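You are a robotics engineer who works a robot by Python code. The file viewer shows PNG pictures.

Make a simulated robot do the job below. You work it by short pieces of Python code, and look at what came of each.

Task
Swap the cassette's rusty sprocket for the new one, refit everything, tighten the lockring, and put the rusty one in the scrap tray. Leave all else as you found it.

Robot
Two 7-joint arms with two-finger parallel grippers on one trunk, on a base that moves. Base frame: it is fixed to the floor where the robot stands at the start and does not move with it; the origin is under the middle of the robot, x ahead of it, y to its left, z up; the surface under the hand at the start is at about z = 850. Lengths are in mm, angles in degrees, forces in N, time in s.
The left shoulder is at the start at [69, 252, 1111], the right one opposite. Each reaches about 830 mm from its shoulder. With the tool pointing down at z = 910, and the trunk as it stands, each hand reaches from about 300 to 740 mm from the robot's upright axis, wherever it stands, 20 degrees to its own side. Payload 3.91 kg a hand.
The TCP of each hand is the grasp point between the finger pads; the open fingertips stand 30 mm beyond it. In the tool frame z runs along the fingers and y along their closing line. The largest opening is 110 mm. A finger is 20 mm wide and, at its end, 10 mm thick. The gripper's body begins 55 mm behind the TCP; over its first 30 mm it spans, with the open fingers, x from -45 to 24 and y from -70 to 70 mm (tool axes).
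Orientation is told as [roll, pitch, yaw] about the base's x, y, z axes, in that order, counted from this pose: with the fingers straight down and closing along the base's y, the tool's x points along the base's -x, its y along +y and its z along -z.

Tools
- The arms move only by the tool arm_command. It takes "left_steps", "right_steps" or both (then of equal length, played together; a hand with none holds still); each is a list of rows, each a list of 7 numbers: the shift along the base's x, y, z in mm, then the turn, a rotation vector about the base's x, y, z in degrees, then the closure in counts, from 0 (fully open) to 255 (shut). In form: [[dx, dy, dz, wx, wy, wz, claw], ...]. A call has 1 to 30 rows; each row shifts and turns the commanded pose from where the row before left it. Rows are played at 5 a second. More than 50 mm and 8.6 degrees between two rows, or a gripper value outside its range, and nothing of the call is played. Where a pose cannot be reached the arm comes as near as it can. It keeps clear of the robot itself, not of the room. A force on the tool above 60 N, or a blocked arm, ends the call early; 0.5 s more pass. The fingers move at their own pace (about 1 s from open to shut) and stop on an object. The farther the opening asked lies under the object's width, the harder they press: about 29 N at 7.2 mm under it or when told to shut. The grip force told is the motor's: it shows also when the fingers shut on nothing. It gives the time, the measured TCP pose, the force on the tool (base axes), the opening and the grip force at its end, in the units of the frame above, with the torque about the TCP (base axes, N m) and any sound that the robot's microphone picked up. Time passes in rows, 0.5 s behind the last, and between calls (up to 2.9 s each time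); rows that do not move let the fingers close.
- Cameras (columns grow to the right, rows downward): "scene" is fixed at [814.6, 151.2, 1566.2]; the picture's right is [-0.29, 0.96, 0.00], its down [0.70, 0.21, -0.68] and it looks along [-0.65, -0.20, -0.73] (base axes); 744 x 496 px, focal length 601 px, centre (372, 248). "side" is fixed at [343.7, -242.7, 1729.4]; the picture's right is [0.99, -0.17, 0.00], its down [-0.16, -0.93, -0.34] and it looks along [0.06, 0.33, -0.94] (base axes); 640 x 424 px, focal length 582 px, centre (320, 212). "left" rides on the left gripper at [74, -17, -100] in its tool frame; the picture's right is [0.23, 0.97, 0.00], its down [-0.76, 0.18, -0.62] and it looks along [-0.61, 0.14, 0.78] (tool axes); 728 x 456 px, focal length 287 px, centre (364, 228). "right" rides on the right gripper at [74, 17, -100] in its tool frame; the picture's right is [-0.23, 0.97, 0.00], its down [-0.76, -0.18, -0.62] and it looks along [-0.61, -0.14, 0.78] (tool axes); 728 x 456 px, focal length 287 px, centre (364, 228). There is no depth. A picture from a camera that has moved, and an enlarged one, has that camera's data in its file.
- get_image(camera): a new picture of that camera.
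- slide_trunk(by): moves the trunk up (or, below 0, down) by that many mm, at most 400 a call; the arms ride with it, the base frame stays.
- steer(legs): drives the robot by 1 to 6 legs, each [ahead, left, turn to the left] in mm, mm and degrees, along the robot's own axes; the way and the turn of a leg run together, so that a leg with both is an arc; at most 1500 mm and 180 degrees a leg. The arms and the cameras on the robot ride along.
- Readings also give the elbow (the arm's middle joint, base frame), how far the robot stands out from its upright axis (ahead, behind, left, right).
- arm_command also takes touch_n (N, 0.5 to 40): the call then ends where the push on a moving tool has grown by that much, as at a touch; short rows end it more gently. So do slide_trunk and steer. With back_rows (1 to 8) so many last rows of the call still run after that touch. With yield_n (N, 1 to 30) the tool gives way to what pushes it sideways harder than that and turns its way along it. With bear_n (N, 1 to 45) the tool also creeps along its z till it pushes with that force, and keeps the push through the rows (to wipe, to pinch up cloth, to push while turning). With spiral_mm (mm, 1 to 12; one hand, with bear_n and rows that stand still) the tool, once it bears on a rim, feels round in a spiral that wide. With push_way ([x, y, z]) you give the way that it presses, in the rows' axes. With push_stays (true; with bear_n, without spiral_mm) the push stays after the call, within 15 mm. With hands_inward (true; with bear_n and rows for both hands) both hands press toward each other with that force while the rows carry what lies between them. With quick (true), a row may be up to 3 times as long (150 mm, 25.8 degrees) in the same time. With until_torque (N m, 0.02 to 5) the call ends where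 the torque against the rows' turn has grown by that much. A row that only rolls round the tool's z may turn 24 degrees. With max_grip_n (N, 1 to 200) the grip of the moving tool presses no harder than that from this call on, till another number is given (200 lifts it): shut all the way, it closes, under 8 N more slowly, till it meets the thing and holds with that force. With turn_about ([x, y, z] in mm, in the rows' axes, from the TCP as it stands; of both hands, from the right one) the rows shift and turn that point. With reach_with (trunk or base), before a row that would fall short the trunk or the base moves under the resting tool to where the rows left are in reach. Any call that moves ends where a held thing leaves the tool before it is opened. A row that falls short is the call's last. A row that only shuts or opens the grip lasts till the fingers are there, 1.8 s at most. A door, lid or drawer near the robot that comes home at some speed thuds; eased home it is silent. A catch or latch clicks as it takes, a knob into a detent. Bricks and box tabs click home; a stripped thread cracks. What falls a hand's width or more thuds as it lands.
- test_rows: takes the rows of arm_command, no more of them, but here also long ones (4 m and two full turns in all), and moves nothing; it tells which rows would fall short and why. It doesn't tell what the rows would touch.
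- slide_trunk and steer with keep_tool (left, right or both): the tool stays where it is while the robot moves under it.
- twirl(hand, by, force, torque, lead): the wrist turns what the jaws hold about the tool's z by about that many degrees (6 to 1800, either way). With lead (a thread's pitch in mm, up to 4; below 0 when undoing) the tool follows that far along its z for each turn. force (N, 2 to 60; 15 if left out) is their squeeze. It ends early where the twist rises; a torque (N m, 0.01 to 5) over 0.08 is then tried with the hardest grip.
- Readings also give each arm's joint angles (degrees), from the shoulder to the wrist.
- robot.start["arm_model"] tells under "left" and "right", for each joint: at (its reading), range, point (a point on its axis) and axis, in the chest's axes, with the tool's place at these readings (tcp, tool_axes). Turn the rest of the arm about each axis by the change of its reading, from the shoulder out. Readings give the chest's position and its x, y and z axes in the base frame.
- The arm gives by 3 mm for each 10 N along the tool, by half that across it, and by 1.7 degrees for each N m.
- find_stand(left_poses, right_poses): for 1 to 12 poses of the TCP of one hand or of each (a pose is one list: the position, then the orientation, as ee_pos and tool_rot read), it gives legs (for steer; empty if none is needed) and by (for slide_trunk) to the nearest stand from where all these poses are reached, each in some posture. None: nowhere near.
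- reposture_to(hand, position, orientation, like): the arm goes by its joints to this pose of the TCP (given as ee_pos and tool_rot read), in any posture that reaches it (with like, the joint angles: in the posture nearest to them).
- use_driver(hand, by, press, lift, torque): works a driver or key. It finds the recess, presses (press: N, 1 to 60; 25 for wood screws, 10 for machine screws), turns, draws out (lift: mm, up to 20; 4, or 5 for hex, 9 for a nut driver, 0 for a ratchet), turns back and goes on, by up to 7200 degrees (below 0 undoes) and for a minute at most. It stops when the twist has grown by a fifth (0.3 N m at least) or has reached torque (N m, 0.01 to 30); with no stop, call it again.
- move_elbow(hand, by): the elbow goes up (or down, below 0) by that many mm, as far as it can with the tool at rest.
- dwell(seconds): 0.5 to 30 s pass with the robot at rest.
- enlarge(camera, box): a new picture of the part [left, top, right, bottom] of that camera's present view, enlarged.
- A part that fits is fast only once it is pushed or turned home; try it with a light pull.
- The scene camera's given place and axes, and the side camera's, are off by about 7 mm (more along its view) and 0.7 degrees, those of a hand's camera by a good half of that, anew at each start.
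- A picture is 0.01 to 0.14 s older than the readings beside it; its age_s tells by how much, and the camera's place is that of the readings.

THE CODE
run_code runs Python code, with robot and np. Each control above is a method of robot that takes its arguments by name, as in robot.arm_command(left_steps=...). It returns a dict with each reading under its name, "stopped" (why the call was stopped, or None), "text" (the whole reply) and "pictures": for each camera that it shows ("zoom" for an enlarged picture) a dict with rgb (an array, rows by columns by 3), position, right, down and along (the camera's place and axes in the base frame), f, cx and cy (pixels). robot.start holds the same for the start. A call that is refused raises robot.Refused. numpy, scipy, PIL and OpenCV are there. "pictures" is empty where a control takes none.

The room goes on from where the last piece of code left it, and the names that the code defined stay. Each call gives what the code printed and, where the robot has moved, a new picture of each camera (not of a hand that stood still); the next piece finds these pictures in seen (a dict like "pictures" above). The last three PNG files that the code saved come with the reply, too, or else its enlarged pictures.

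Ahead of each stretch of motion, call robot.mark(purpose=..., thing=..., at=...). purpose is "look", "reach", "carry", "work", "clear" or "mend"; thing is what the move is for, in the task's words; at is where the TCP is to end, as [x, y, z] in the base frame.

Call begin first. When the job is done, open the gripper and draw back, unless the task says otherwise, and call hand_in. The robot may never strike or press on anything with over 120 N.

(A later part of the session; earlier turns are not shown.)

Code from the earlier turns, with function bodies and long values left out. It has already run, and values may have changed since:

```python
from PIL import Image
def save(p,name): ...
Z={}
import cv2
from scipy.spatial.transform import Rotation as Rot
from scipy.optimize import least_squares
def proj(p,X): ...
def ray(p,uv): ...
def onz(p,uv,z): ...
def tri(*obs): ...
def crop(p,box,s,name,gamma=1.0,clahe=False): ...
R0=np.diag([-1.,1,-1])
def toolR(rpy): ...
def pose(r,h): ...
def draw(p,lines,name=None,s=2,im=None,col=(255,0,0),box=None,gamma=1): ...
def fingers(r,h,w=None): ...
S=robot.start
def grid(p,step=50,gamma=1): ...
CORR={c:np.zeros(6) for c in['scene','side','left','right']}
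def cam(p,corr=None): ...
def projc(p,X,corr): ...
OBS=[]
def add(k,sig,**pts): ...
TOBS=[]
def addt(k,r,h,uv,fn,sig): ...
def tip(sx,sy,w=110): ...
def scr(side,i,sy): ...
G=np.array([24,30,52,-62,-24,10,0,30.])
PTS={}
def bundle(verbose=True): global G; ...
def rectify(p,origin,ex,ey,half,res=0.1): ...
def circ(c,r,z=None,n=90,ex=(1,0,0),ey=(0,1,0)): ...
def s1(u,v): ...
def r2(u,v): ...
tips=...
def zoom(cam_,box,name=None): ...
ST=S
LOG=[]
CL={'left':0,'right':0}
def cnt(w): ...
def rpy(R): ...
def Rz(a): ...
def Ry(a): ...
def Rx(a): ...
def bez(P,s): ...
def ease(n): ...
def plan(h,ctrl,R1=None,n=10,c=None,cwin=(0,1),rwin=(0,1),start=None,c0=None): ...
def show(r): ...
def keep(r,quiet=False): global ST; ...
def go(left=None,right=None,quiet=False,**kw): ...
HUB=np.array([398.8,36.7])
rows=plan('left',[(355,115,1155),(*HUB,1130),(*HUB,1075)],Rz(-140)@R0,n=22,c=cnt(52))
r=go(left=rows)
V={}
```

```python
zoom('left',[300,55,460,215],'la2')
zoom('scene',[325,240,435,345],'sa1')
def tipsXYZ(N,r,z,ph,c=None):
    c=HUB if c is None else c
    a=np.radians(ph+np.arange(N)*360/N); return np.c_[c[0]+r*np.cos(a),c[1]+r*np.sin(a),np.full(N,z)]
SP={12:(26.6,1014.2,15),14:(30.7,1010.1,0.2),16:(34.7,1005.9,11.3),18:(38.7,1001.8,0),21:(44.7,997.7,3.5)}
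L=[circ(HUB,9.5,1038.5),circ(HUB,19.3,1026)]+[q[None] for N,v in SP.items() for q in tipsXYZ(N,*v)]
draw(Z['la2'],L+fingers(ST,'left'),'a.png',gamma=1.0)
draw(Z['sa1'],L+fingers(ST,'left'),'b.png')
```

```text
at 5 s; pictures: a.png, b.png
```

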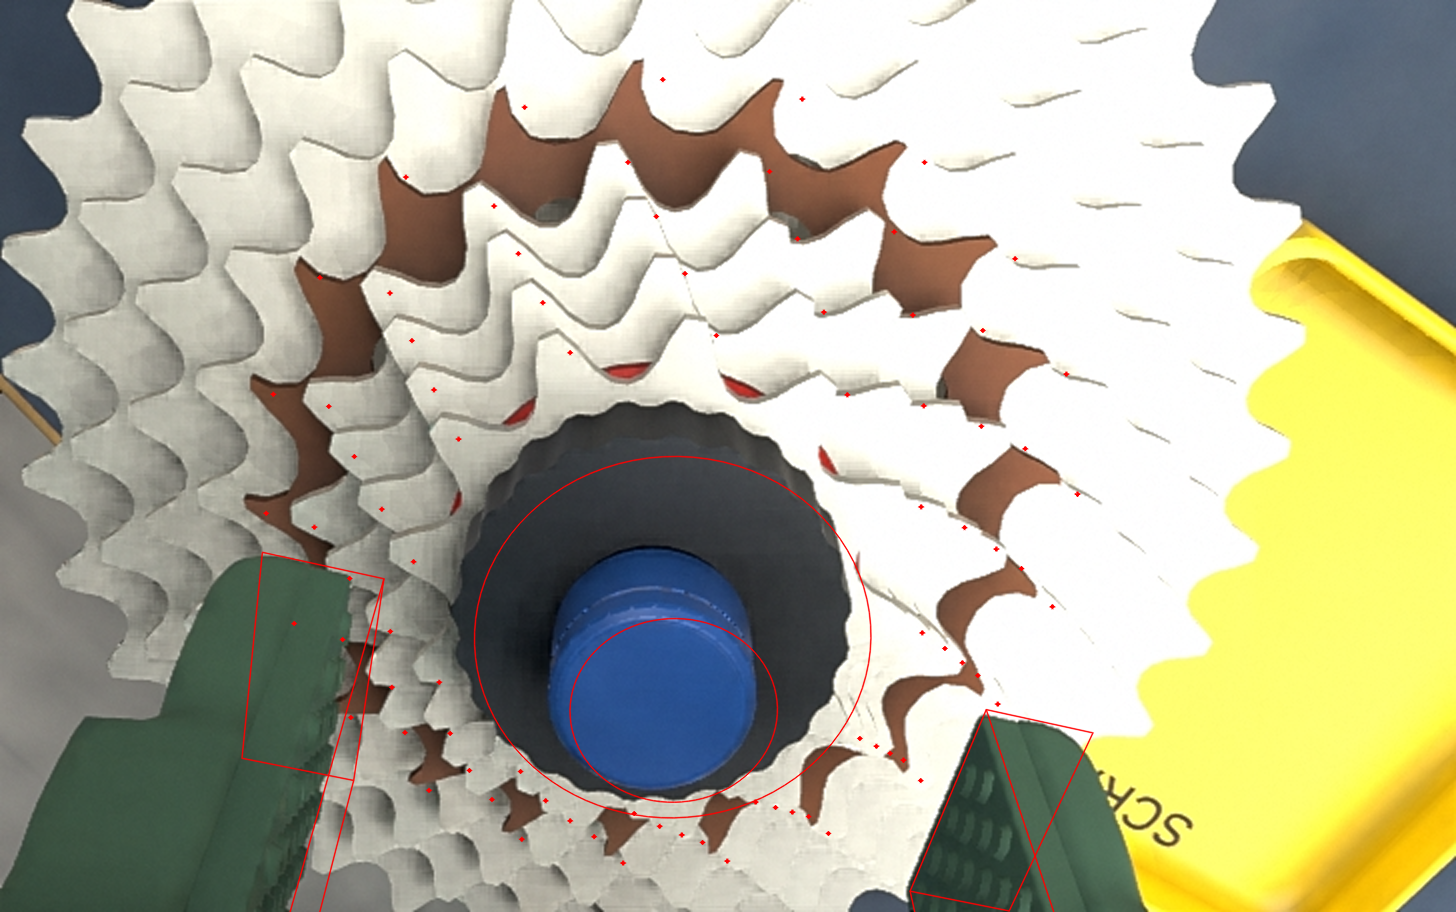

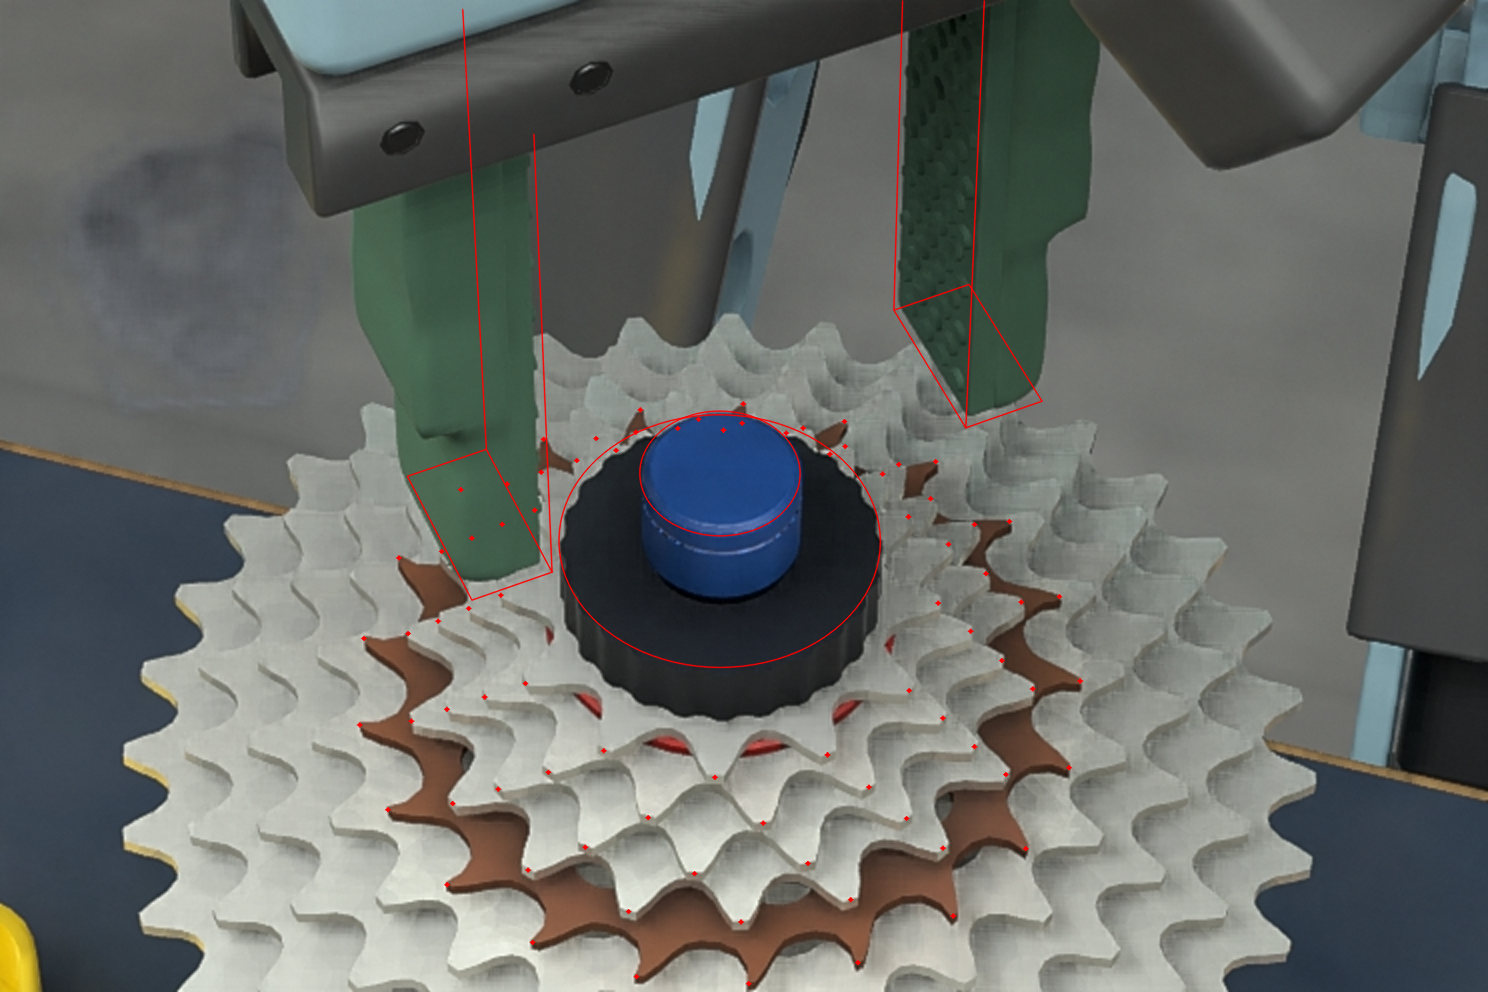

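```python
SOBS=[]
def adds(k,N,uvs,sig=1.0,scale=1.0):
    p=Z[k] if isinstance(k,str) else k
    M=proj(p,tipsXYZ(N,*SP[N]))
    for uv in uvs:
        uv=np.array(uv,float)/scale; i=int(np.argmin(np.linalg.norm(M-uv,axis=1))); SOBS.append((p,uv,N,i,sig))
adds('la2',21,[(640,61),(781,81),(903,145),(994,240),(1046,358),(1059,479),(1035,593),(982,690),(905,769),(811,823),(712,851),(609,853),(505,830),(413,779),(246,497),(252,376),(299,260),(385,160),(503,89)],1.2,2)
adds('la2',18,[(608,144),(749,155),(874,213),(474,187),(367,276),(306,390)],1.5,2)
adds('la2',12,[(694,318),(549,336),(436,422)],1.5,2)
for k,N in(('T1',12),('T2',14),('T3',16),('T4',18),('T5',21)):
    adds('s1',N,tips[k][:-1] if N==16 else tips[k],1.2)
adds('r2',21,[r2(*q) for q in[(200,36),(84,218),(17,400),(28,707),(96,806),(197,871),(323,892),(464,872),(617,810),(768,709),(906,571),(1025,404)]],1.5)
adds('d3',21,[(289,72),(328,71),(367,82),(402,100),(430,129),(446,165),(250,84),(217,107),(193,137),(177,174),(176,213),(184,250),(207,283),(238,308),(276,324),(317,329)],1.5)
add('la2',1.5,cap=(652/2,697/2))
w=ST['left_gripper_width']
for k,uv,sx,sy in[('la2',(351,573),1,-1),('la2',(986,714),1,1),('la2',(909,888),-1,1),('sa1',(540,565),1,1),('sa1',(970,417),1,-1),('sa1',(901,305),-1,-1)]:
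    addt(k,ST,'left',np.array(uv)/2,tip(sx,sy,w),2.0)
addt('sa1',ST,'left',(201,68.5),scr(1,1,1),1.2); addt('sa1',ST,'left',(295,39),scr(1,0,1),1.2)
NS=[12,14,16,18,21]
def bundle(verbose=True,pts=False):
    global G,HUB
    names=sorted({o[2] for o in OBS if sum(q[2]==o[2] for q in OBS)>1})
    obs=[o for o in OBS if o[2] in names]
    for n in names:
        if n not in PTS: PTS[n]=tri(*[(o[0],o[1]) for o in obs if o[2]==n])[0]
    cs=['scene','side','left','right']
    x0=np.concatenate([CORR[c] for c in cs]+[G,HUB]+[SP[N] for N in NS]+[PTS[n] for n in names]); B=34+15
    def f(x):
        corr={c:x[6*i:6*i+6] for i,c in enumerate(cs)}; g=x[24:32]; X=dict(zip(names,x[B:].reshape(-1,3)))
        T={N:tipsXYZ(N,*x[34+3*i:37+3*i],c=x[32:34]) for i,N in enumerate(NS)}
        cache={}
        def pj(p,Xw):
            if id(p) not in cache: cache[id(p)]=cam(p,corr)
            o,R,f_,cx,cy=cache[id(p)]; d=R@(Xw-o); return np.array([cx+f_*d[0]/d[2],cy+f_*d[1]/d[2]])
        r=[(pj(p,X[n])-uv)/s for p,uv,n,s in obs]
        r+=[(pj(p,tR[0]+tR[1]@fn(g))-uv)/s for p,uv,tR,fn,s in TOBS]
        r+=[(pj(p,T[N][i])-uv)/s for p,uv,N,i,s in SOBS]
        for c in cs:
            sp,sa=(5,0.5) if c in('scene','side') else (2.5,0.3)
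            r.append(corr[c]/np.array([sp,sp,sp*1.4,sa,sa,sa]))
        r.append(np.array([(g[5]-10)/0.5,g[6]/1.5,(g[7]-30)/1.0]))
        pz=[X[n][2] for n in names if n[0] in 'ABC' and len(n)==2]
        r.append((np.array(pz)-np.mean(pz))/0.1)
        r.append((X['cap'][:2]-x[32:34])/0.1)
        return np.concatenate(r)
    s=least_squares(f,x0,loss='soft_l1',f_scale=2.0,x_scale='jac')
    x=s.x
    for i,c in enumerate(cs): CORR[c]=x[6*i:6*i+6]
    G=x[24:32]; HUB=x[32:34]; PTS.update(dict(zip(names,x[B:].reshape(-1,3))))
    for i,N in enumerate(NS): SP[N]=x[34+3*i:37+3*i]
    r=s.fun; cov=np.linalg.inv(s.jac.T@s.jac); sd=np.sqrt(np.diag(cov))
    print('rms',np.sqrt(np.mean(r**2)))
    for i,c in enumerate(cs): print(c,CORR[c],'sd',sd[6*i:6*i+6])
    print('G',G,sd[24:32]); print('HUB',HUB,sd[32:34]); print({N:SP[N].round(2).tolist() for N in NS},sd[35])
    for j,n in enumerate(names):
        if pts or n in('cap','B1','A1'): print(n,PTS[n],sd[B+3*j:B+3+3*j])
    for j,o in enumerate(obs+TOBS+SOBS):
        e=r[2*j:2*j+2]
        if np.hypot(*e)>2.2: print('bad',o[0]['cam'],o[1],o[2] if isinstance(o[2],(str,int)) else 'tool',e)
bundle()
```

```text
rms 1.0302366714130977
scene [1.44 0.69 4.95 0.44 0.46 0.39] sd [0.81 1.31 0.87 0.1  0.07 0.05]
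side [-5.3  -5.94 -9.05 -0.43 -0.05  1.33] sd [2.1  1.81 2.57 0.13 0.15 0.15]
left [-2.38 -1.32  6.92 -0.06  0.29  0.01] sd [0.15 0.62 0.82 0.09 0.06 0.07]
right [-1.85  0.09 -1.94  0.53 -0.22  0.14] sd [0.16 0.62 0.82 0.1  0.06 0.06]
G [ 22.31  24.88  45.45 -63.41 -23.     9.71   0.13  29.52] [0.28 0.1  0.13 0.97 0.38 0.08 0.14 0.94]
HUB [398.1   37.77] [0.15 0.11]
{12: [26.79, 1012.81, 14.99], 14: [30.7, 1008.26, -0.13], 16: [34.81, 1004.05, 10.97], 18: [38.88, 1000.06, -0.12], 21: [44.88, 996.1, 3.43]} 1.0116315046859459
A1 [329.06 170.48 858.78] [0.46 0.4  1.31]
B1 [397.27 170.29 858.79] [0.49 0.45 1.31]
cap [ 398.13   37.82 1037.82] [0.17 0.14 1.03]
bad right [638. 202.] C2 [-0.89  3.98]
bad right [444. 256.] tool [0.12 2.61]
bad right [225. 328.] tool [-0.02 -2.32]
bad left [431. 103.] tool [-3.88 -1.13]
bad left [433. 331.] tool [-3.65 -0.55]
bad left [315.  71.] tool [-0.9  -3.89]
bad left [215. 249.] tool [-1.82 -1.5 ]
bad scene [189. 332.] tool [-1.03 -2.74]
bad scene [226. 285.] tool [-0.39 -3.1 ]
bad scene [551. 443.] tool [-3.67 -1.34]
bad scene [88. 65.] tool [ 1.39 -3.06]
bad scene [375. 120.] tool [-0.37 -3.31]
bad scene [462. 136.] tool [-1.22 -2.89]
bad scene [184.  93.] tool [-0.99  2.01]
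bad scene [277. 109.] tool [-1.92  2.07]
bad scene [509. 150.] tool [-5.38  1.12]
bad scene [606. 168.] tool [-5.81  0.19]
bad left [175.5 286.5] tool [5.88 1.14]
bad scene [485.  208.5] tool [-3.1   0.23]
bad scene [450.5 152.5] tool [-3.31 -0.2 ]
bad scene [214.17 175.42] 12 [-1.   -2.17]
bad scene [192.5 185. ] 14 [ 0.42 -2.27]
at 5 s; pictures: none, as the robot has not moved
```

```python
# tag every hand picture with the pose it was taken at
POSES={}   # key -> (t,R)
def regpose(key,r,h): POSES[key]=pose(r,h)
regpose('L0',S,'left'); regpose('R0',S,'right'); regpose('L1',ST,'left')
for k,p in Z.items():
    if p['cam']=='left': p['pk']='L1' if k.startswith('la') else 'L0'
    if p['cam']=='right': p['pk']='R0'
def pkey(tR):
    return min(POSES,key=lambda k:np.linalg.norm(POSES[k][0]-tR[0])+np.linalg.norm(POSES[k][1]-tR[1]))
PERR={}; FERR={}
def bundle(pts=False,sp_=0.5,sa_=0.15,sf=1.5):
    global G,HUB
    names=sorted({o[2] for o in OBS if sum(q[2]==o[2] for q in OBS)>1})
    obs=[o for o in OBS if o[2] in names]
    for n in names:
        if n not in PTS: PTS[n]=tri(*[(o[0],o[1]) for o in obs if o[2]==n])[0]
    cs=['scene','side','left','right']; pk=list(POSES)
    tk=[pkey(o[2]) for o in TOBS]
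    istip=[abs(o[3](G)[2]-G[7])<1e-6 for o in TOBS]
    x0=np.concatenate([CORR[c] for c in cs]+[G,HUB]+[SP[N] for N in NS]+[PERR.get(k,np.zeros(8)) for k in pk]+[PTS[n] for n in names]); B0=49; B=B0+8*len(pk)
    def f(x):
        corr={c:x[6*i:6*i+6] for i,c in enumerate(cs)}; g=x[24:32]; X=dict(zip(names,x[B:].reshape(-1,3)))
        pe=dict(zip(pk,x[B0:B].reshape(-1,8))); dR={k:Rot.from_rotvec(np.radians(pe[k][3:6])).as_matrix() for k in pk}
        T={N:tipsXYZ(N,*x[34+3*i:37+3*i],c=x[32:34]) for i,N in enumerate(NS)}
        cache={}
        def pj(p,Xw):
            if id(p) not in cache:
                o,R,f_,cx,cy=cam(p,corr); k=p.get('pk')
                if k: o=POSES[k][0]+pe[k][:3]+dR[k]@(o-POSES[k][0]); R=R@dR[k].T
                cache[id(p)]=o,R,f_,cx,cy
            o,R,f_,cx,cy=cache[id(p)]; d=R@(Xw-o); return np.array([cx+f_*d[0]/d[2],cy+f_*d[1]/d[2]])
        r=[(pj(p,X[n])-uv)/s for p,uv,n,s in obs]
        for (p,uv,tR,fn,s),k,it in zip(TOBS,tk,istip):
            q=fn(g)
            if it: q=q+[0,pe[k][6] if q[1]<0 else pe[k][7],0]
            r.append((pj(p,tR[0]+pe[k][:3]+dR[k]@tR[1]@q)-uv)/s)
        r+=[(pj(p,T[N][i])-uv)/s for p,uv,N,i,s in SOBS]
        for c in cs:
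            sp,sa=(5,0.5) if c in('scene','side') else (2.5,0.3)
            r.append(corr[c]/np.array([sp,sp,sp*1.4,sa,sa,sa]))
        for k in pk: r.append(pe[k]/np.array([sp_]*3+[sa_]*3+[sf]*2))
        r.append(np.array([(g[5]-10)/0.5,g[6]/0.5,(g[7]-30)/0.3]))
        pz=[X[n][2] for n in names if n[0] in 'ABC' and len(n)==2]
        r.append((np.array(pz)-np.mean(pz))/0.1)
        r.append((X['cap'][:2]-x[32:34])/0.1)
        return np.concatenate(r)
    s=least_squares(f,x0,loss='soft_l1',f_scale=2.0,x_scale='jac',max_nfev=30)
    x=s.x
    for i,c in enumerate(cs): CORR[c]=x[6*i:6*i+6]
    G=x[24:32]; HUB=x[32:34]; PTS.update(dict(zip(names,x[B:].reshape(-1,3)))); PERR.update(dict(zip(pk,x[B0:B].reshape(-1,8))))
    for i,N in enumerate(NS): SP[N]=x[34+3*i:37+3*i]
    r=s.fun; cov=np.linalg.inv(s.jac.T@s.jac); sd=np.sqrt(np.diag(cov))
    print('rms',np.sqrt(np.mean(r**2)))
    for i,c in enumerate(cs): print(c,CORR[c],'sd',sd[6*i:6*i+6])
    for k in pk: print(k,PERR[k])
    print('G',G,sd[24:32]); print('HUB',HUB,sd[32:34]); print({N:SP[N].round(2).tolist() for N in NS},sd[35])
    for j,n in enumerate(names):
        if pts or n in('cap','B1','A1'): print(n,PTS[n],sd[B+3*j:B+3+3*j])
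    for j,o in enumerate(obs+TOBS+SOBS):
        e=r[2*j:2*j+2]
        if np.hypot(*e)>2.2: print('bad',o[0]['cam'],o[1],o[2] if isinstance(o[2],(str,int)) else 'tool',e)
bundle()
```

```text
rms 0.5986366550744706
scene [1.44 2.78 4.93 0.65 0.44 0.24] sd [1.13 1.39 1.56 0.12 0.1  0.08]
side [-2.58 -6.94 -9.44 -0.46 -0.2   1.17] sd [2.15 2.06 2.87 0.15 0.15 0.16]
left [-2.26 -1.93  5.39 -0.23  0.29 -0.19] sd [0.2  0.37 0.56 0.13 0.11 0.07]
right [-2.15 -0.85 -3.53  0.13 -0.14  0.05] sd [0.22 0.39 0.57 0.14 0.13 0.08]
L0 [-0.24  0.22  0.93 -0.07 -0.01 -0.04  0.16  0.86]
R0 [ 0.57  0.34 -1.    0.15 -0.09 -0.08 -0.37  0.33]
L1 [-0.25 -0.74  0.   -0.25 -0.19  0.05 -2.    0.15]
G [ 23.37  25.09  45.76 -64.16 -24.32   9.79   0.38  29.98] [0.36 0.11 0.16 0.5  0.55 0.08 0.43 0.3 ]
HUB [398.72  37.75] [0.42 0.39]
{12: [26.73, 1014.26, 15.2], 14: [30.63, 1009.74, 0.1], 16: [34.73, 1005.56, 11.2], 18: [38.77, 1001.57, 0.07], 21: [44.76, 997.71, 3.59]} 0.6490382004883346
A1 [328.84 169.92 860.81] [0.72 0.69 1.15]
B1 [397.03 169.92 860.81] [0.74 0.73 1.15]
cap [ 398.72   37.81 1039.09] [0.42 0.4  0.68]
bad right [225. 328.] tool [-0.06 -2.69]
bad scene [214.17 175.42] 12 [-1.24 -2.  ]
at 5 s; pictures: none, as the robot has not moved
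```

```python
robot.mark(purpose='reach',thing='lockring',at=[398.8,38.1,1047])
rows=plan('left',[(398.8,38.1,1062),(398.8,38.1,1047)],Rz(-140)@R0,n=5,c=cnt(47))
rows+=[[0,0,0,0,0,0,255],[0,0,0,0,0,0,255],[0,0,0,0,0,0,255]]
r=go(left=rows)
print(r['text'])
zoom('left',[280,80,480,260],'lb1'); zoom('scene',[325,240,435,345],'sb1')
```

```text
L [398.7, 37.4, 1048.9] [0.3, 0.0, -140.0] F [0.1, -0.1, -0.2] M [0.0, 0.03, 0.03] w 37.6 g 29.2 J [129.5, 20.5, -79.1, 111.0, 104.6, -99.5, -47.2]
R [407.7, -141.2, 1167.9] [-0.1, 0.0, 0.0] F [-0.4, -0.4, -0.8] M [-0.01, 0.01, -0.01] w 109.9 g 0.0 J [136.9, 32.7, -67.8, 106.2, -64.1, 114.9, -97.6]
t 7.2 stopped: None
time: 7.2
left_ee_pos: [398.7, 37.4, 1048.9]
left_tool_rot: [0.3, 0.0, -140.0]
left_ft_force: [0.1, -0.1, -0.2]
left_mean force: [0.39, -0.49, -0.04]
left_moment: [0.0, 0.03, 0.03]
left_gripper_width: 37.6
left_grip_force: 29.2
left_joint angles: [129.5, 20.5, -79.1, 111.0, 104.6, -99.5, -47.2]
left_elbow: [381.3, 342.3, 1178.9]
right_ee_pos: [407.7, -141.2, 1167.9]
right_tool_rot: [-0.1, 0.0, 0.0]
right_ft_force: [-0.4, -0.4, -0.8]
right_mean force: [-0.08, -0.26, 0.09]
right_moment: [-0.01, 0.01, -0.01]
right_gripper_width: 109.9
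right_grip_force: 0.0
right_joint angles: [136.9, 32.7, -67.8, 106.2, -64.1, 114.9, -97.6]
right_elbow: [345.2, -408.1, 1214.5]
left joints allow a turn about the tool's z of: [120.0, -240.0]
trunk travel left (down, up): [-375.0, 139.0]
robot x, y, heading: [-1.2, -1.6, 0.1]
stands out: [466.0, 299.0, 402.0, 481.0]
chest position: [50.8, 0.5, 1122.1]
chest axes: [[0.8766, 0.0, -0.4812], [0.0, 1.0, 0.0], [0.4812, 0.0, 0.8766]]
at 7 s; pictures: scene, left, side, 057_zoom.png, 058_zoom.png
```

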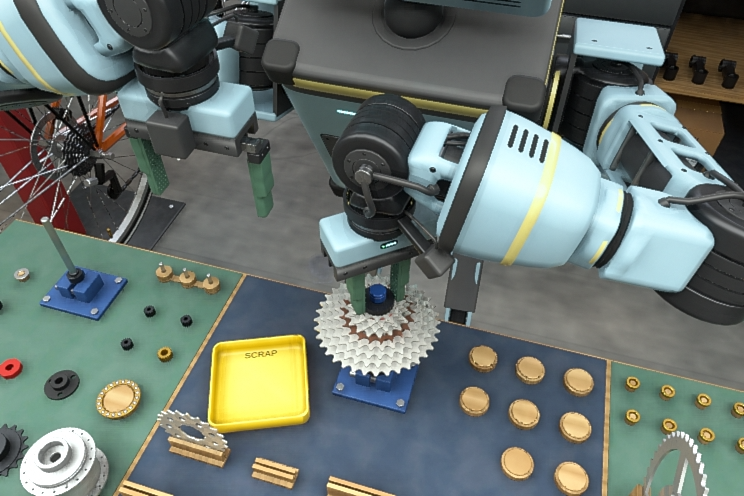

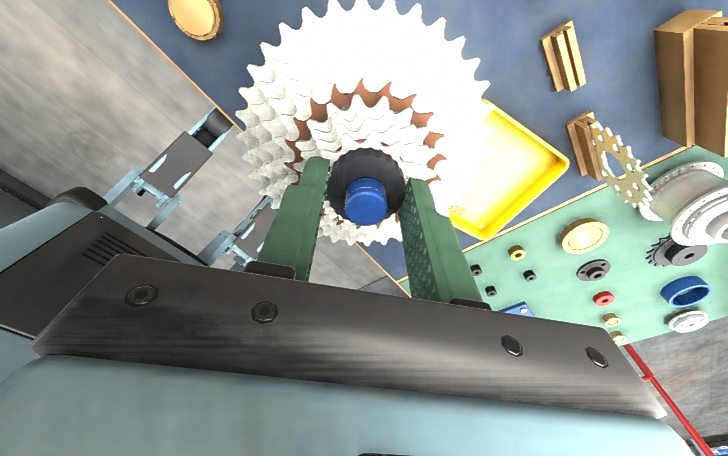

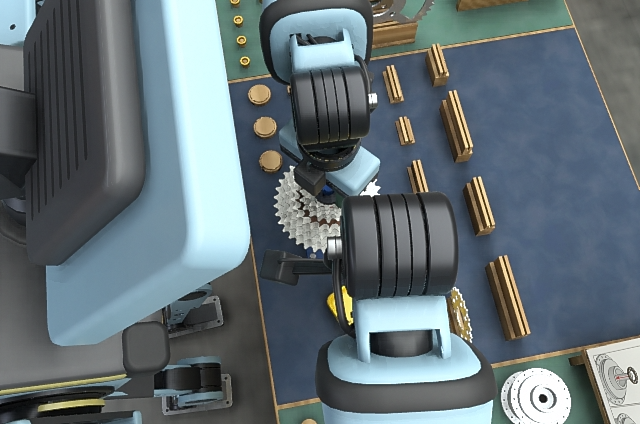

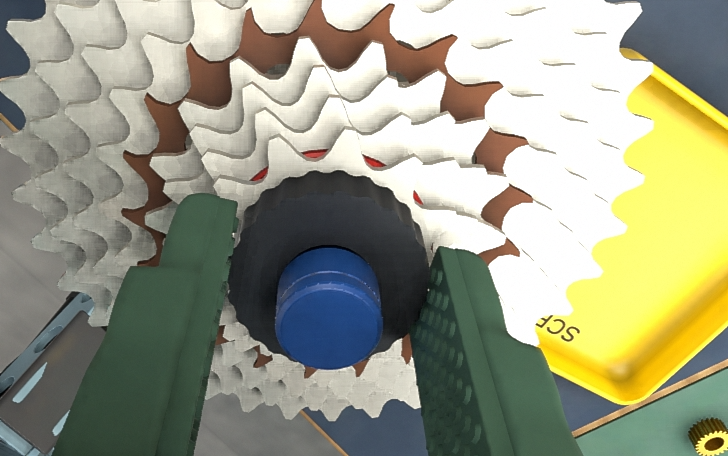

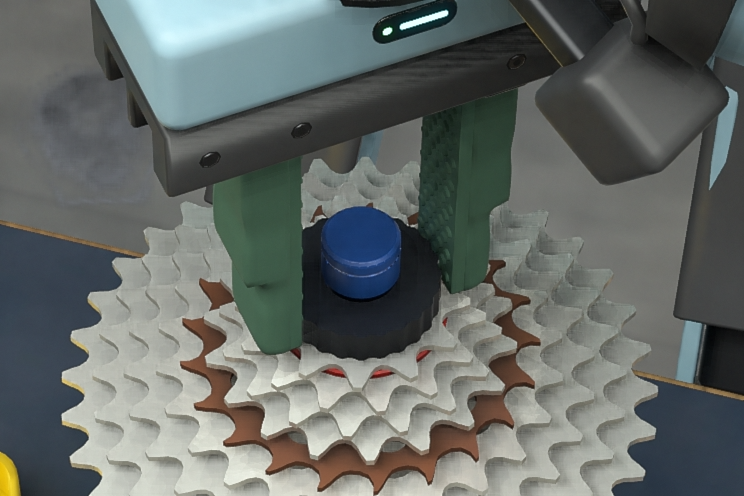

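```python
robot.mark(purpose='work',thing='lockring',at=[398.7,37.4,1049])
V['b1']=r
r=go(left=[[0,0,0,0,0,a,255] for a in(1.5,2.5,3,3)])
zoom('left',[280,80,480,260],'lb2'); zoom('scene',[325,240,435,345],'sb2')
```

```text
L [398.7, 37.3, 1048.9] [0.2, 0.0, -130.8] F [1.2, 0.6, -0.2] M [0.04, 0.02, -0.3] w 37.6 g 29.0 J [130.0, 20.4, -79.7, 111.0, 104.9, -99.2, -38.0]
R [407.8, -141.2, 1167.8] [-0.1, 0.0, 0.0] F [-0.4, 0.0, -0.6] M [-0.02, -0.01, 0.02] w 109.9 g 0.1 J [136.9, 32.7, -67.8, 106.2, -64.1, 114.9, -97.6]
t 8.3 stopped: None
at 8 s; pictures: scene, left, side, 061_zoom.png, 062_zoom.png
```

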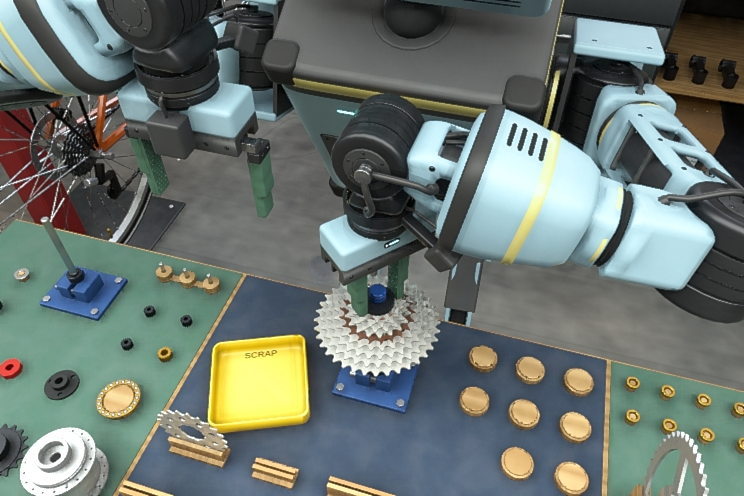

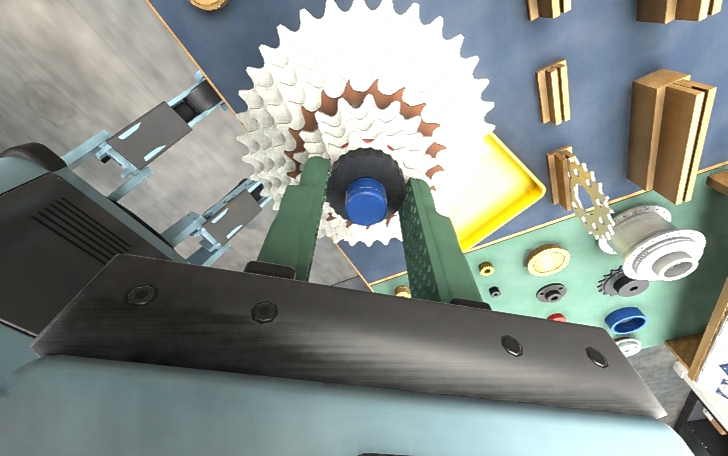

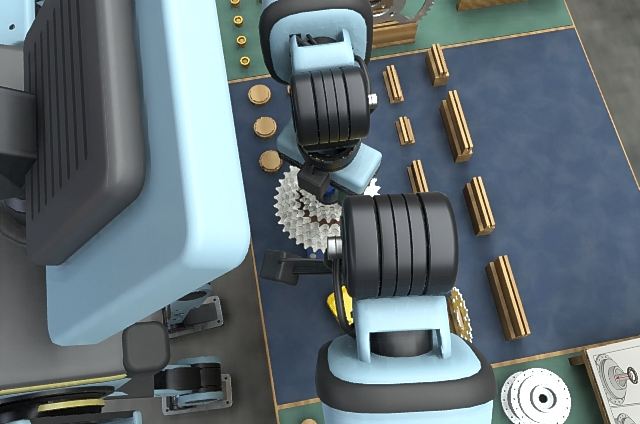

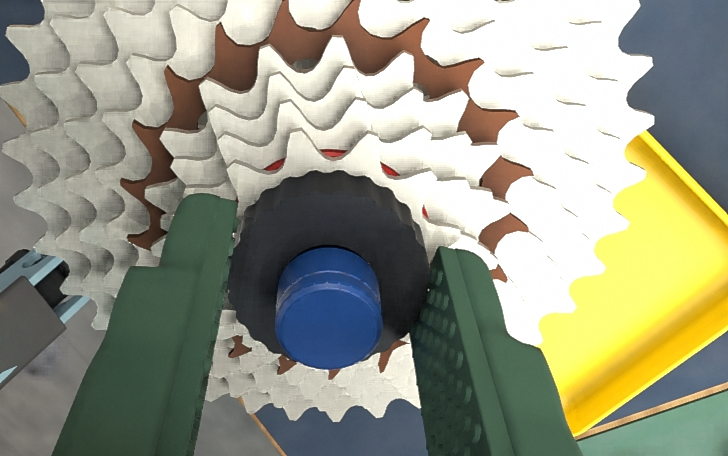

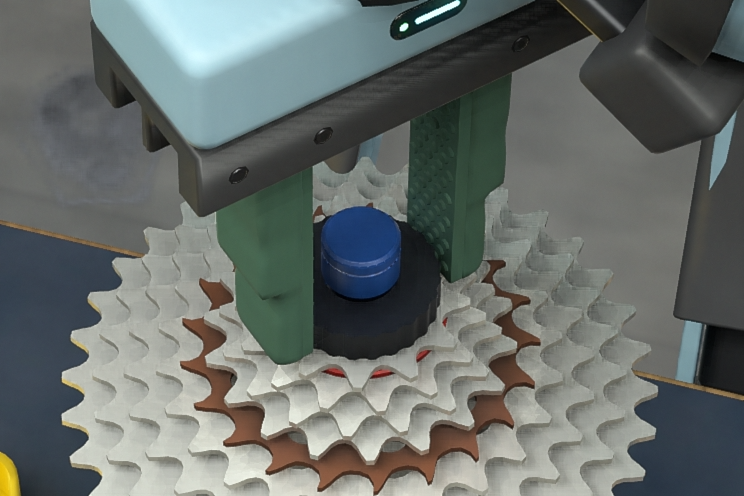

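```python
V['b2']=r
def roll(a,n,dz=0,c=255):
    s=np.diff(0.35*np.linspace(0,1,n+1)+0.65*ease(n)); return [[0,0,round(dz*q,3),0,0,round(a*q,3),c] for q in s]
r=go(left=roll(170,11,0.5)+[[0,0,0,0,0,0,255]]*2)
print(r['left_mean force'])
V['b3']=r
zoom('left',[280,80,480,260],'lb3'); zoom('scene',[325,240,435,345],'sb3')
```

```text
L [398.6, 37.0, 1049.4] [0.2, 0.1, 40.2] F [0.8, -3.6, 2.0] M [-0.06, -0.01, -0.02] w 37.6 g 29.5 J [148.1, 20.6, -98.3, 110.6, 116.5, -83.2, 126.6]
R [407.6, -141.6, 1168.0] [-0.1, 0.0, 0.0] F [1.6, -0.4, -1.1] M [-0.02, 0.03, 0.01] w 109.9 g 0.0 J [137.5, 32.6, -67.6, 105.9, -63.8, 115.2, -97.6]
t 10.9 stopped: None
[0.83, -2.69, 3.15]
at 11 s; pictures: scene, left, side, 065_zoom.png, 066_zoom.png
```

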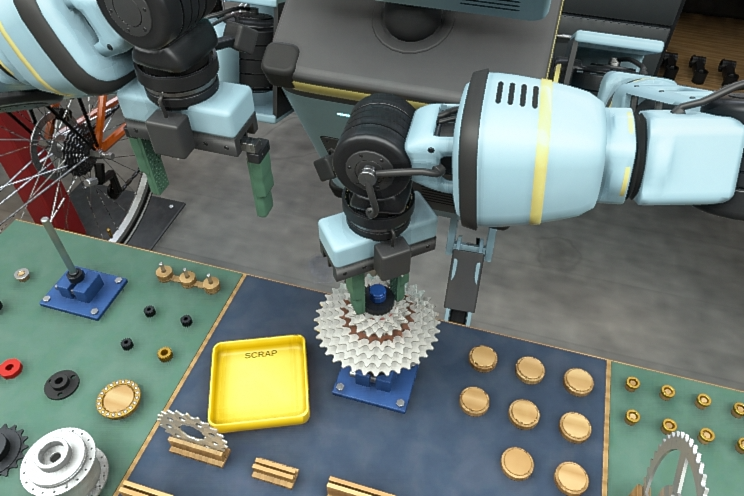

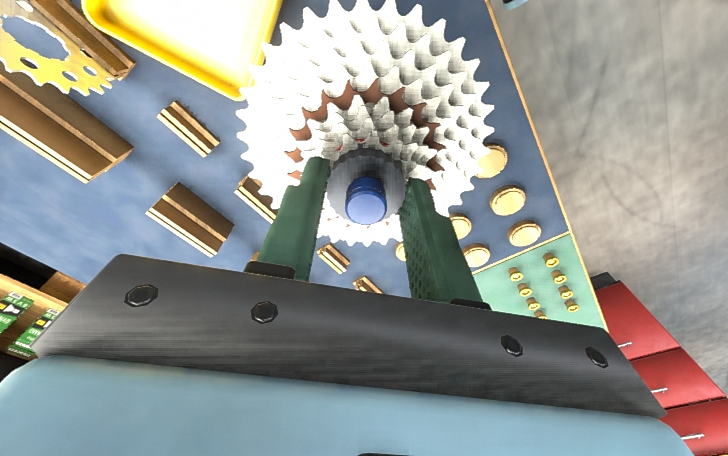

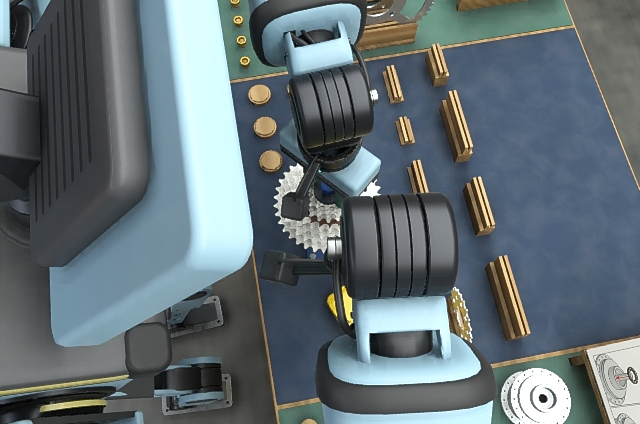

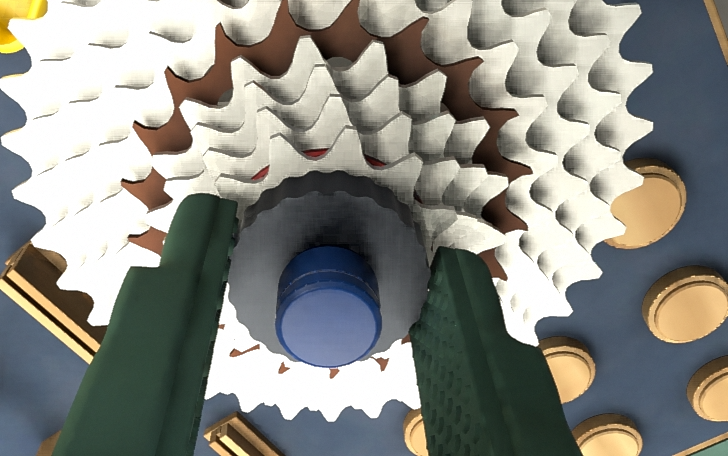

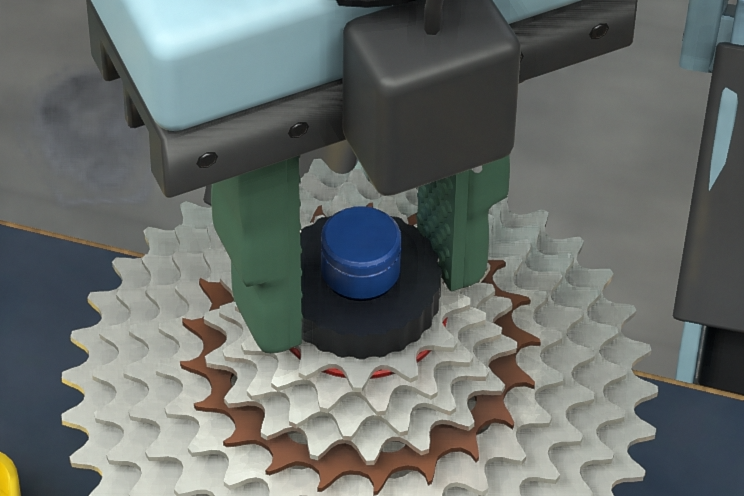

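```python
robot.mark(purpose='work',thing='lockring',at=[398.7,37.2,1054])
r=keep(robot.twirl(hand='left',by=-1800,force=20,lead=-1.06))
print(r['text'])
zoom('left',[280,80,480,260],'lb4'); zoom('scene',[325,240,435,345],'sb4')
```

```text
L [398.4, 36.9, 1050.8] [-0.2, 0.5, 3.8] F [0.4, 0.0, 0.2] M [0.02, -0.01, 0.06] w 37.8 g 18.1 J [123.4, 18.6, -71.4, 110.2, 101.8, -107.0, 98.0]
R [407.8, -141.3, 1167.9] [-0.1, 0.0, 0.0] F [-0.1, 0.4, 0.2] M [-0.05, 0.0, -0.04] w 109.9 g 0.1 J [137.5, 32.6, -67.6, 105.9, -63.8, 115.3, -97.6]
t 49.0 stopped: it has come off its thread and is still held
time: 49.0
left_ee_pos: [398.4, 36.9, 1050.8]
left_tool_rot: [-0.2, 0.5, 3.8]
left_ft_force: [0.4, 0.0, 0.2]
left_moment: [0.02, -0.01, 0.06]
left_gripper_width: 37.8
left_grip_force: 18.1
left_joint angles: [123.4, 18.6, -71.4, 110.2, 101.8, -107.0, 98.0]
left_elbow: [392.1, 331.4, 1142.4]
right_ee_pos: [407.8, -141.3, 1167.9]
right_tool_rot: [-0.1, 0.0, 0.0]
right_ft_force: [-0.1, 0.4, 0.2]
right_moment: [-0.05, 0.0, -0.04]
right_gripper_width: 109.9
right_grip_force: 0.1
right_joint angles: [137.5, 32.6, -67.6, 105.9, -63.8, 115.3, -97.6]
right_elbow: [346.3, -410.1, 1215.4]
trunk travel left (down, up): [-374.0, 140.0]
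robot x, y, heading: [-1.2, -1.6, 0.1]
stands out: [469.0, 300.0, 396.0, 480.0]
chest position: [50.5, -0.7, 1119.3]
chest axes: [[0.8742, 0.0, -0.4855], [0.0, 1.0, 0.0], [0.4855, 0.0, 0.8742]]
heard: pop
fingers rolled: -505.0
strokes: 4
stopped: it has come off its thread and is still held
at 49 s; pictures: scene, left, side, 069_zoom.png, 070_zoom.png
```

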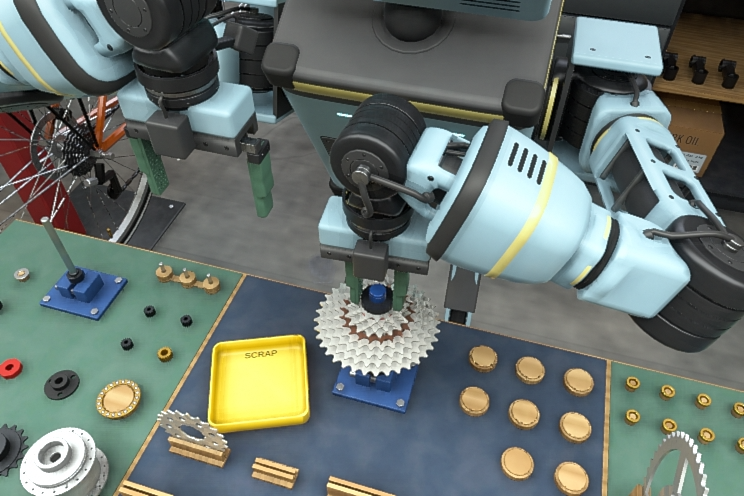

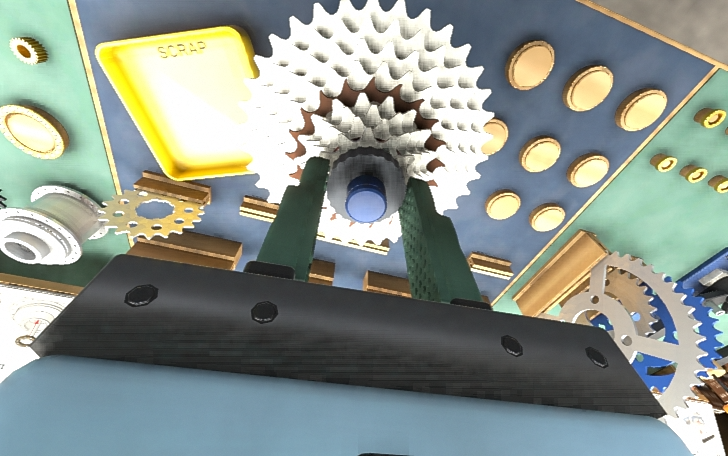

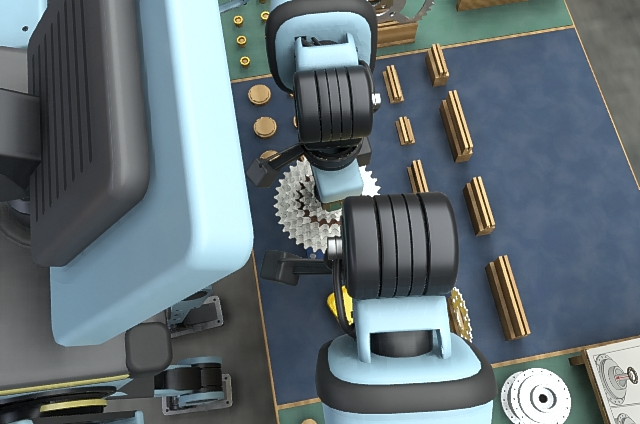

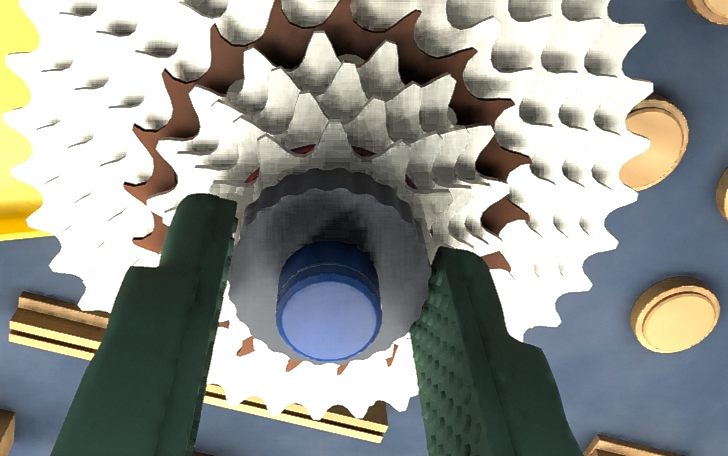

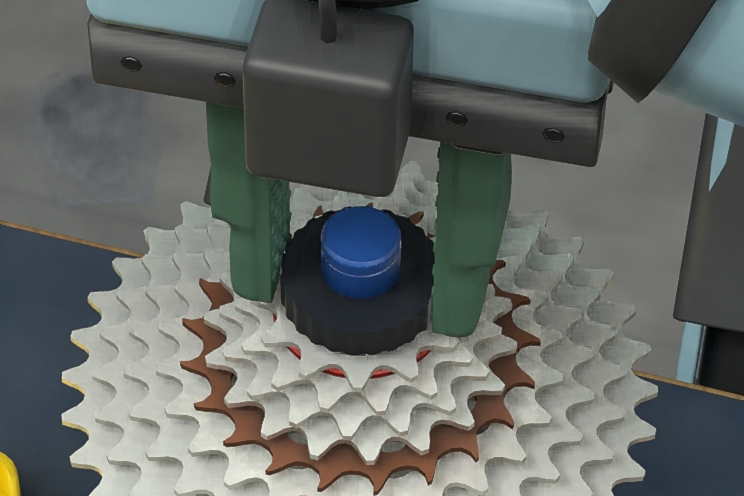

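```python
V['ring_off']={**r,'pictures':dict(seen)}
for k,p in V['ring_off']['pictures'].items(): p['cam']=k
robot.mark(purpose='carry',thing='lockring',at=[397.5,233.5,900])
CL['left']=255
t,R=pose(ST,'left')
r=go(left=plan('left',[t+[0,0,45]],None,n=8,c=255))
V['ring_up']=r
zoom('left',[280,60,480,240],'lc1'); zoom('scene',[335,235,425,330],'sc1'); zoom('right',[540,0,728,110],'rc1')
```

```text
L [397.9, 36.8, 1072.4] [-0.3, 0.4, 3.7] F [0.0, 0.0, 0.2] M [0.01, -0.01, -0.01] w 0.1 g 22.6 J [131.8, 19.8, -76.7, 108.8, 107.8, -101.9, 96.1]
R [407.7, -141.3, 1167.9] [-0.1, 0.0, 0.0] F [-0.4, -0.6, -0.1] M [-0.04, 0.02, -0.02] w 109.9 g 0.1 J [137.6, 32.5, -67.5, 105.8, -63.8, 115.3, -97.5]
t 50.5 stopped: stopped in row 6 (left hand): the held thing left the tool; the commanded pose is now the measured one
at 50 s; pictures: scene, left, side, 073_zoom.png, 074_zoom.png, 075_zoom.png
```

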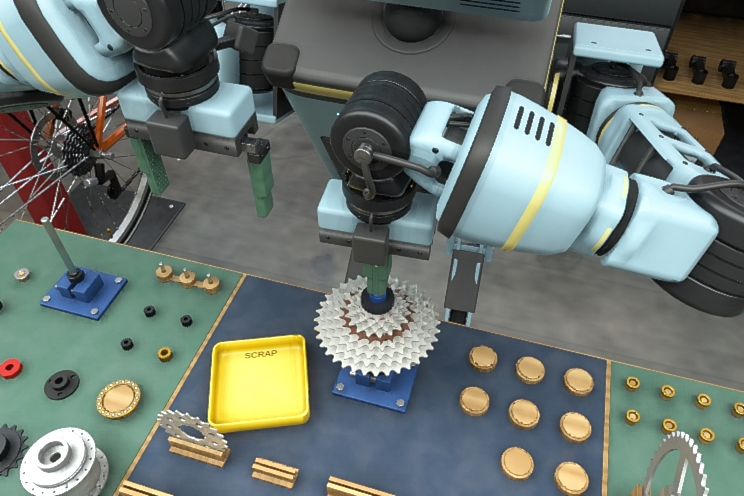

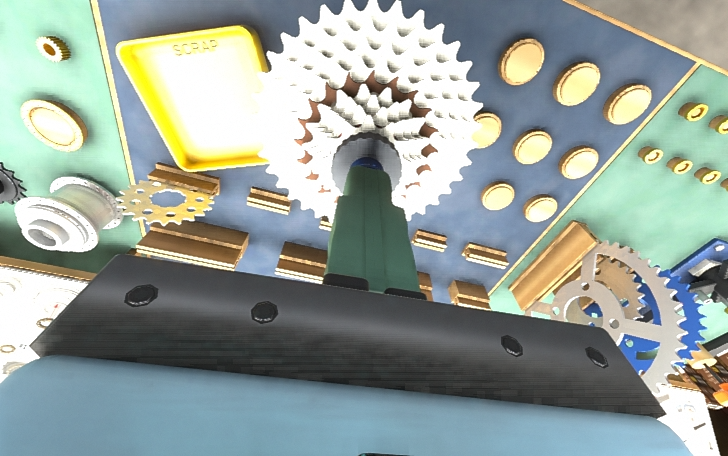

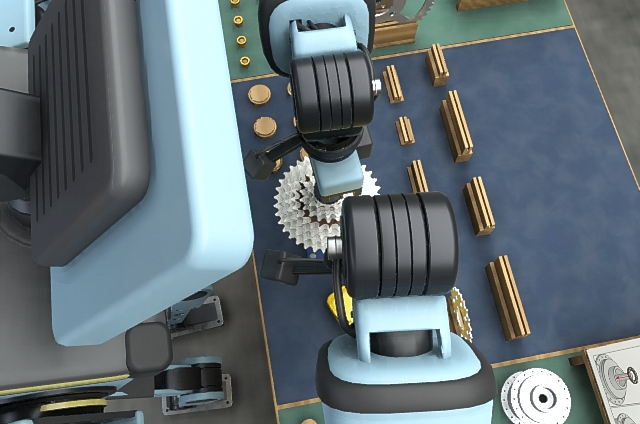

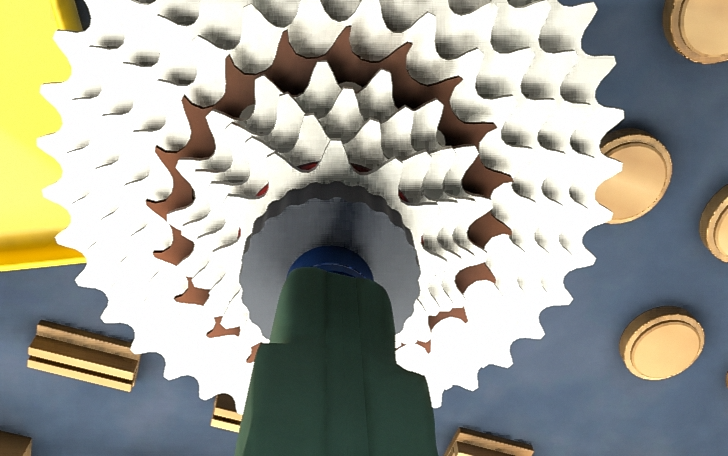

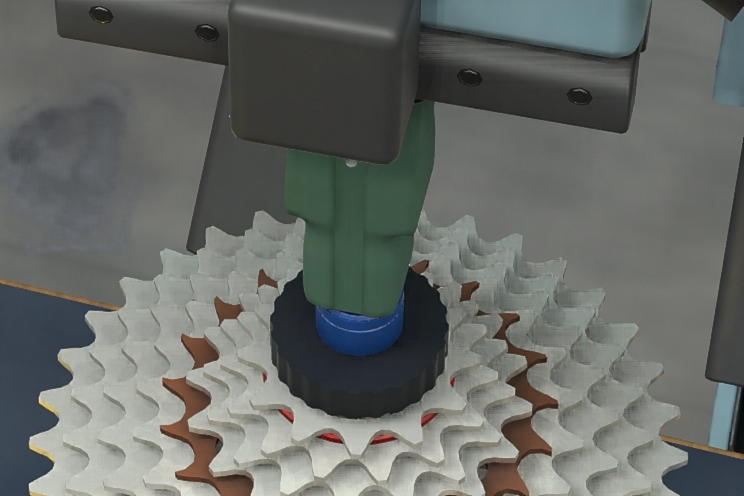

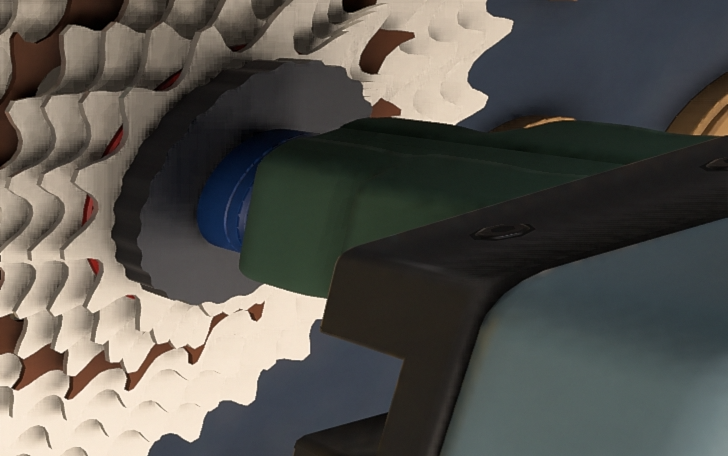

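```python
print(r['text'])
zoom('scene',[325,240,435,345],'sc2'); zoom('right',[540,0,680,110],'rc2')
def gam(im,g): return (255*(im/255.)**g).astype(np.uint8)
ims=[cv2.resize(gam(Z[k]['rgb'][190:400,255:465],0.5),None,fx=2.3,fy=2.3,interpolation=cv2.INTER_CUBIC) for k in('sa1','sb4','sc2')]
Image.fromarray(np.hstack(ims)).save('a.png')
ims=[cv2.resize(gam(Z[k]['rgb'][40:350,150:490],0.5),None,fx=2.1,fy=2.1,interpolation=cv2.INTER_CUBIC) for k in('r2','rc2')]
Image.fromarray(np.hstack(ims)).save('b.png')
```

```text
time: 50.5
left_ee_pos: [397.9, 36.8, 1072.4]
left_tool_rot: [-0.3, 0.4, 3.7]
left_ft_force: [0.0, 0.0, 0.2]
left_moment: [0.01, -0.01, -0.01]
left_gripper_width: 0.1
left_grip_force: 22.6
left_joint angles: [131.8, 19.8, -76.7, 108.8, 107.8, -101.9, 96.1]
left_elbow: [380.8, 335.6, 1186.3]
right_ee_pos: [407.7, -141.3, 1167.9]
right_tool_rot: [-0.1, 0.0, 0.0]
right_ft_force: [-0.4, -0.6, -0.1]
right_moment: [-0.04, 0.02, -0.02]
right_gripper_width: 109.9
right_grip_force: 0.1
right_joint angles: [137.6, 32.5, -67.5, 105.8, -63.8, 115.3, -97.5]
right_elbow: [346.3, -410.1, 1215.4]
left joints allow a turn about the tool's z of: [270.0, -80.0]
trunk travel left (down, up): [-374.0, 140.0]
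robot x, y, heading: [-1.2, -1.6, 0.1]
stands out: [466.0, 300.0, 400.0, 480.0]
chest position: [52.2, -0.7, 1119.4]
chest axes: [[0.874, 0.0, -0.486], [0.0, 1.0, 0.0], [0.486, 0.0, 0.874]]
heard: snap
stopped in row 6 (left hand): the held thing left the tool; the commanded pose is now the measured one
at 50 s; pictures: a.png, b.png
```

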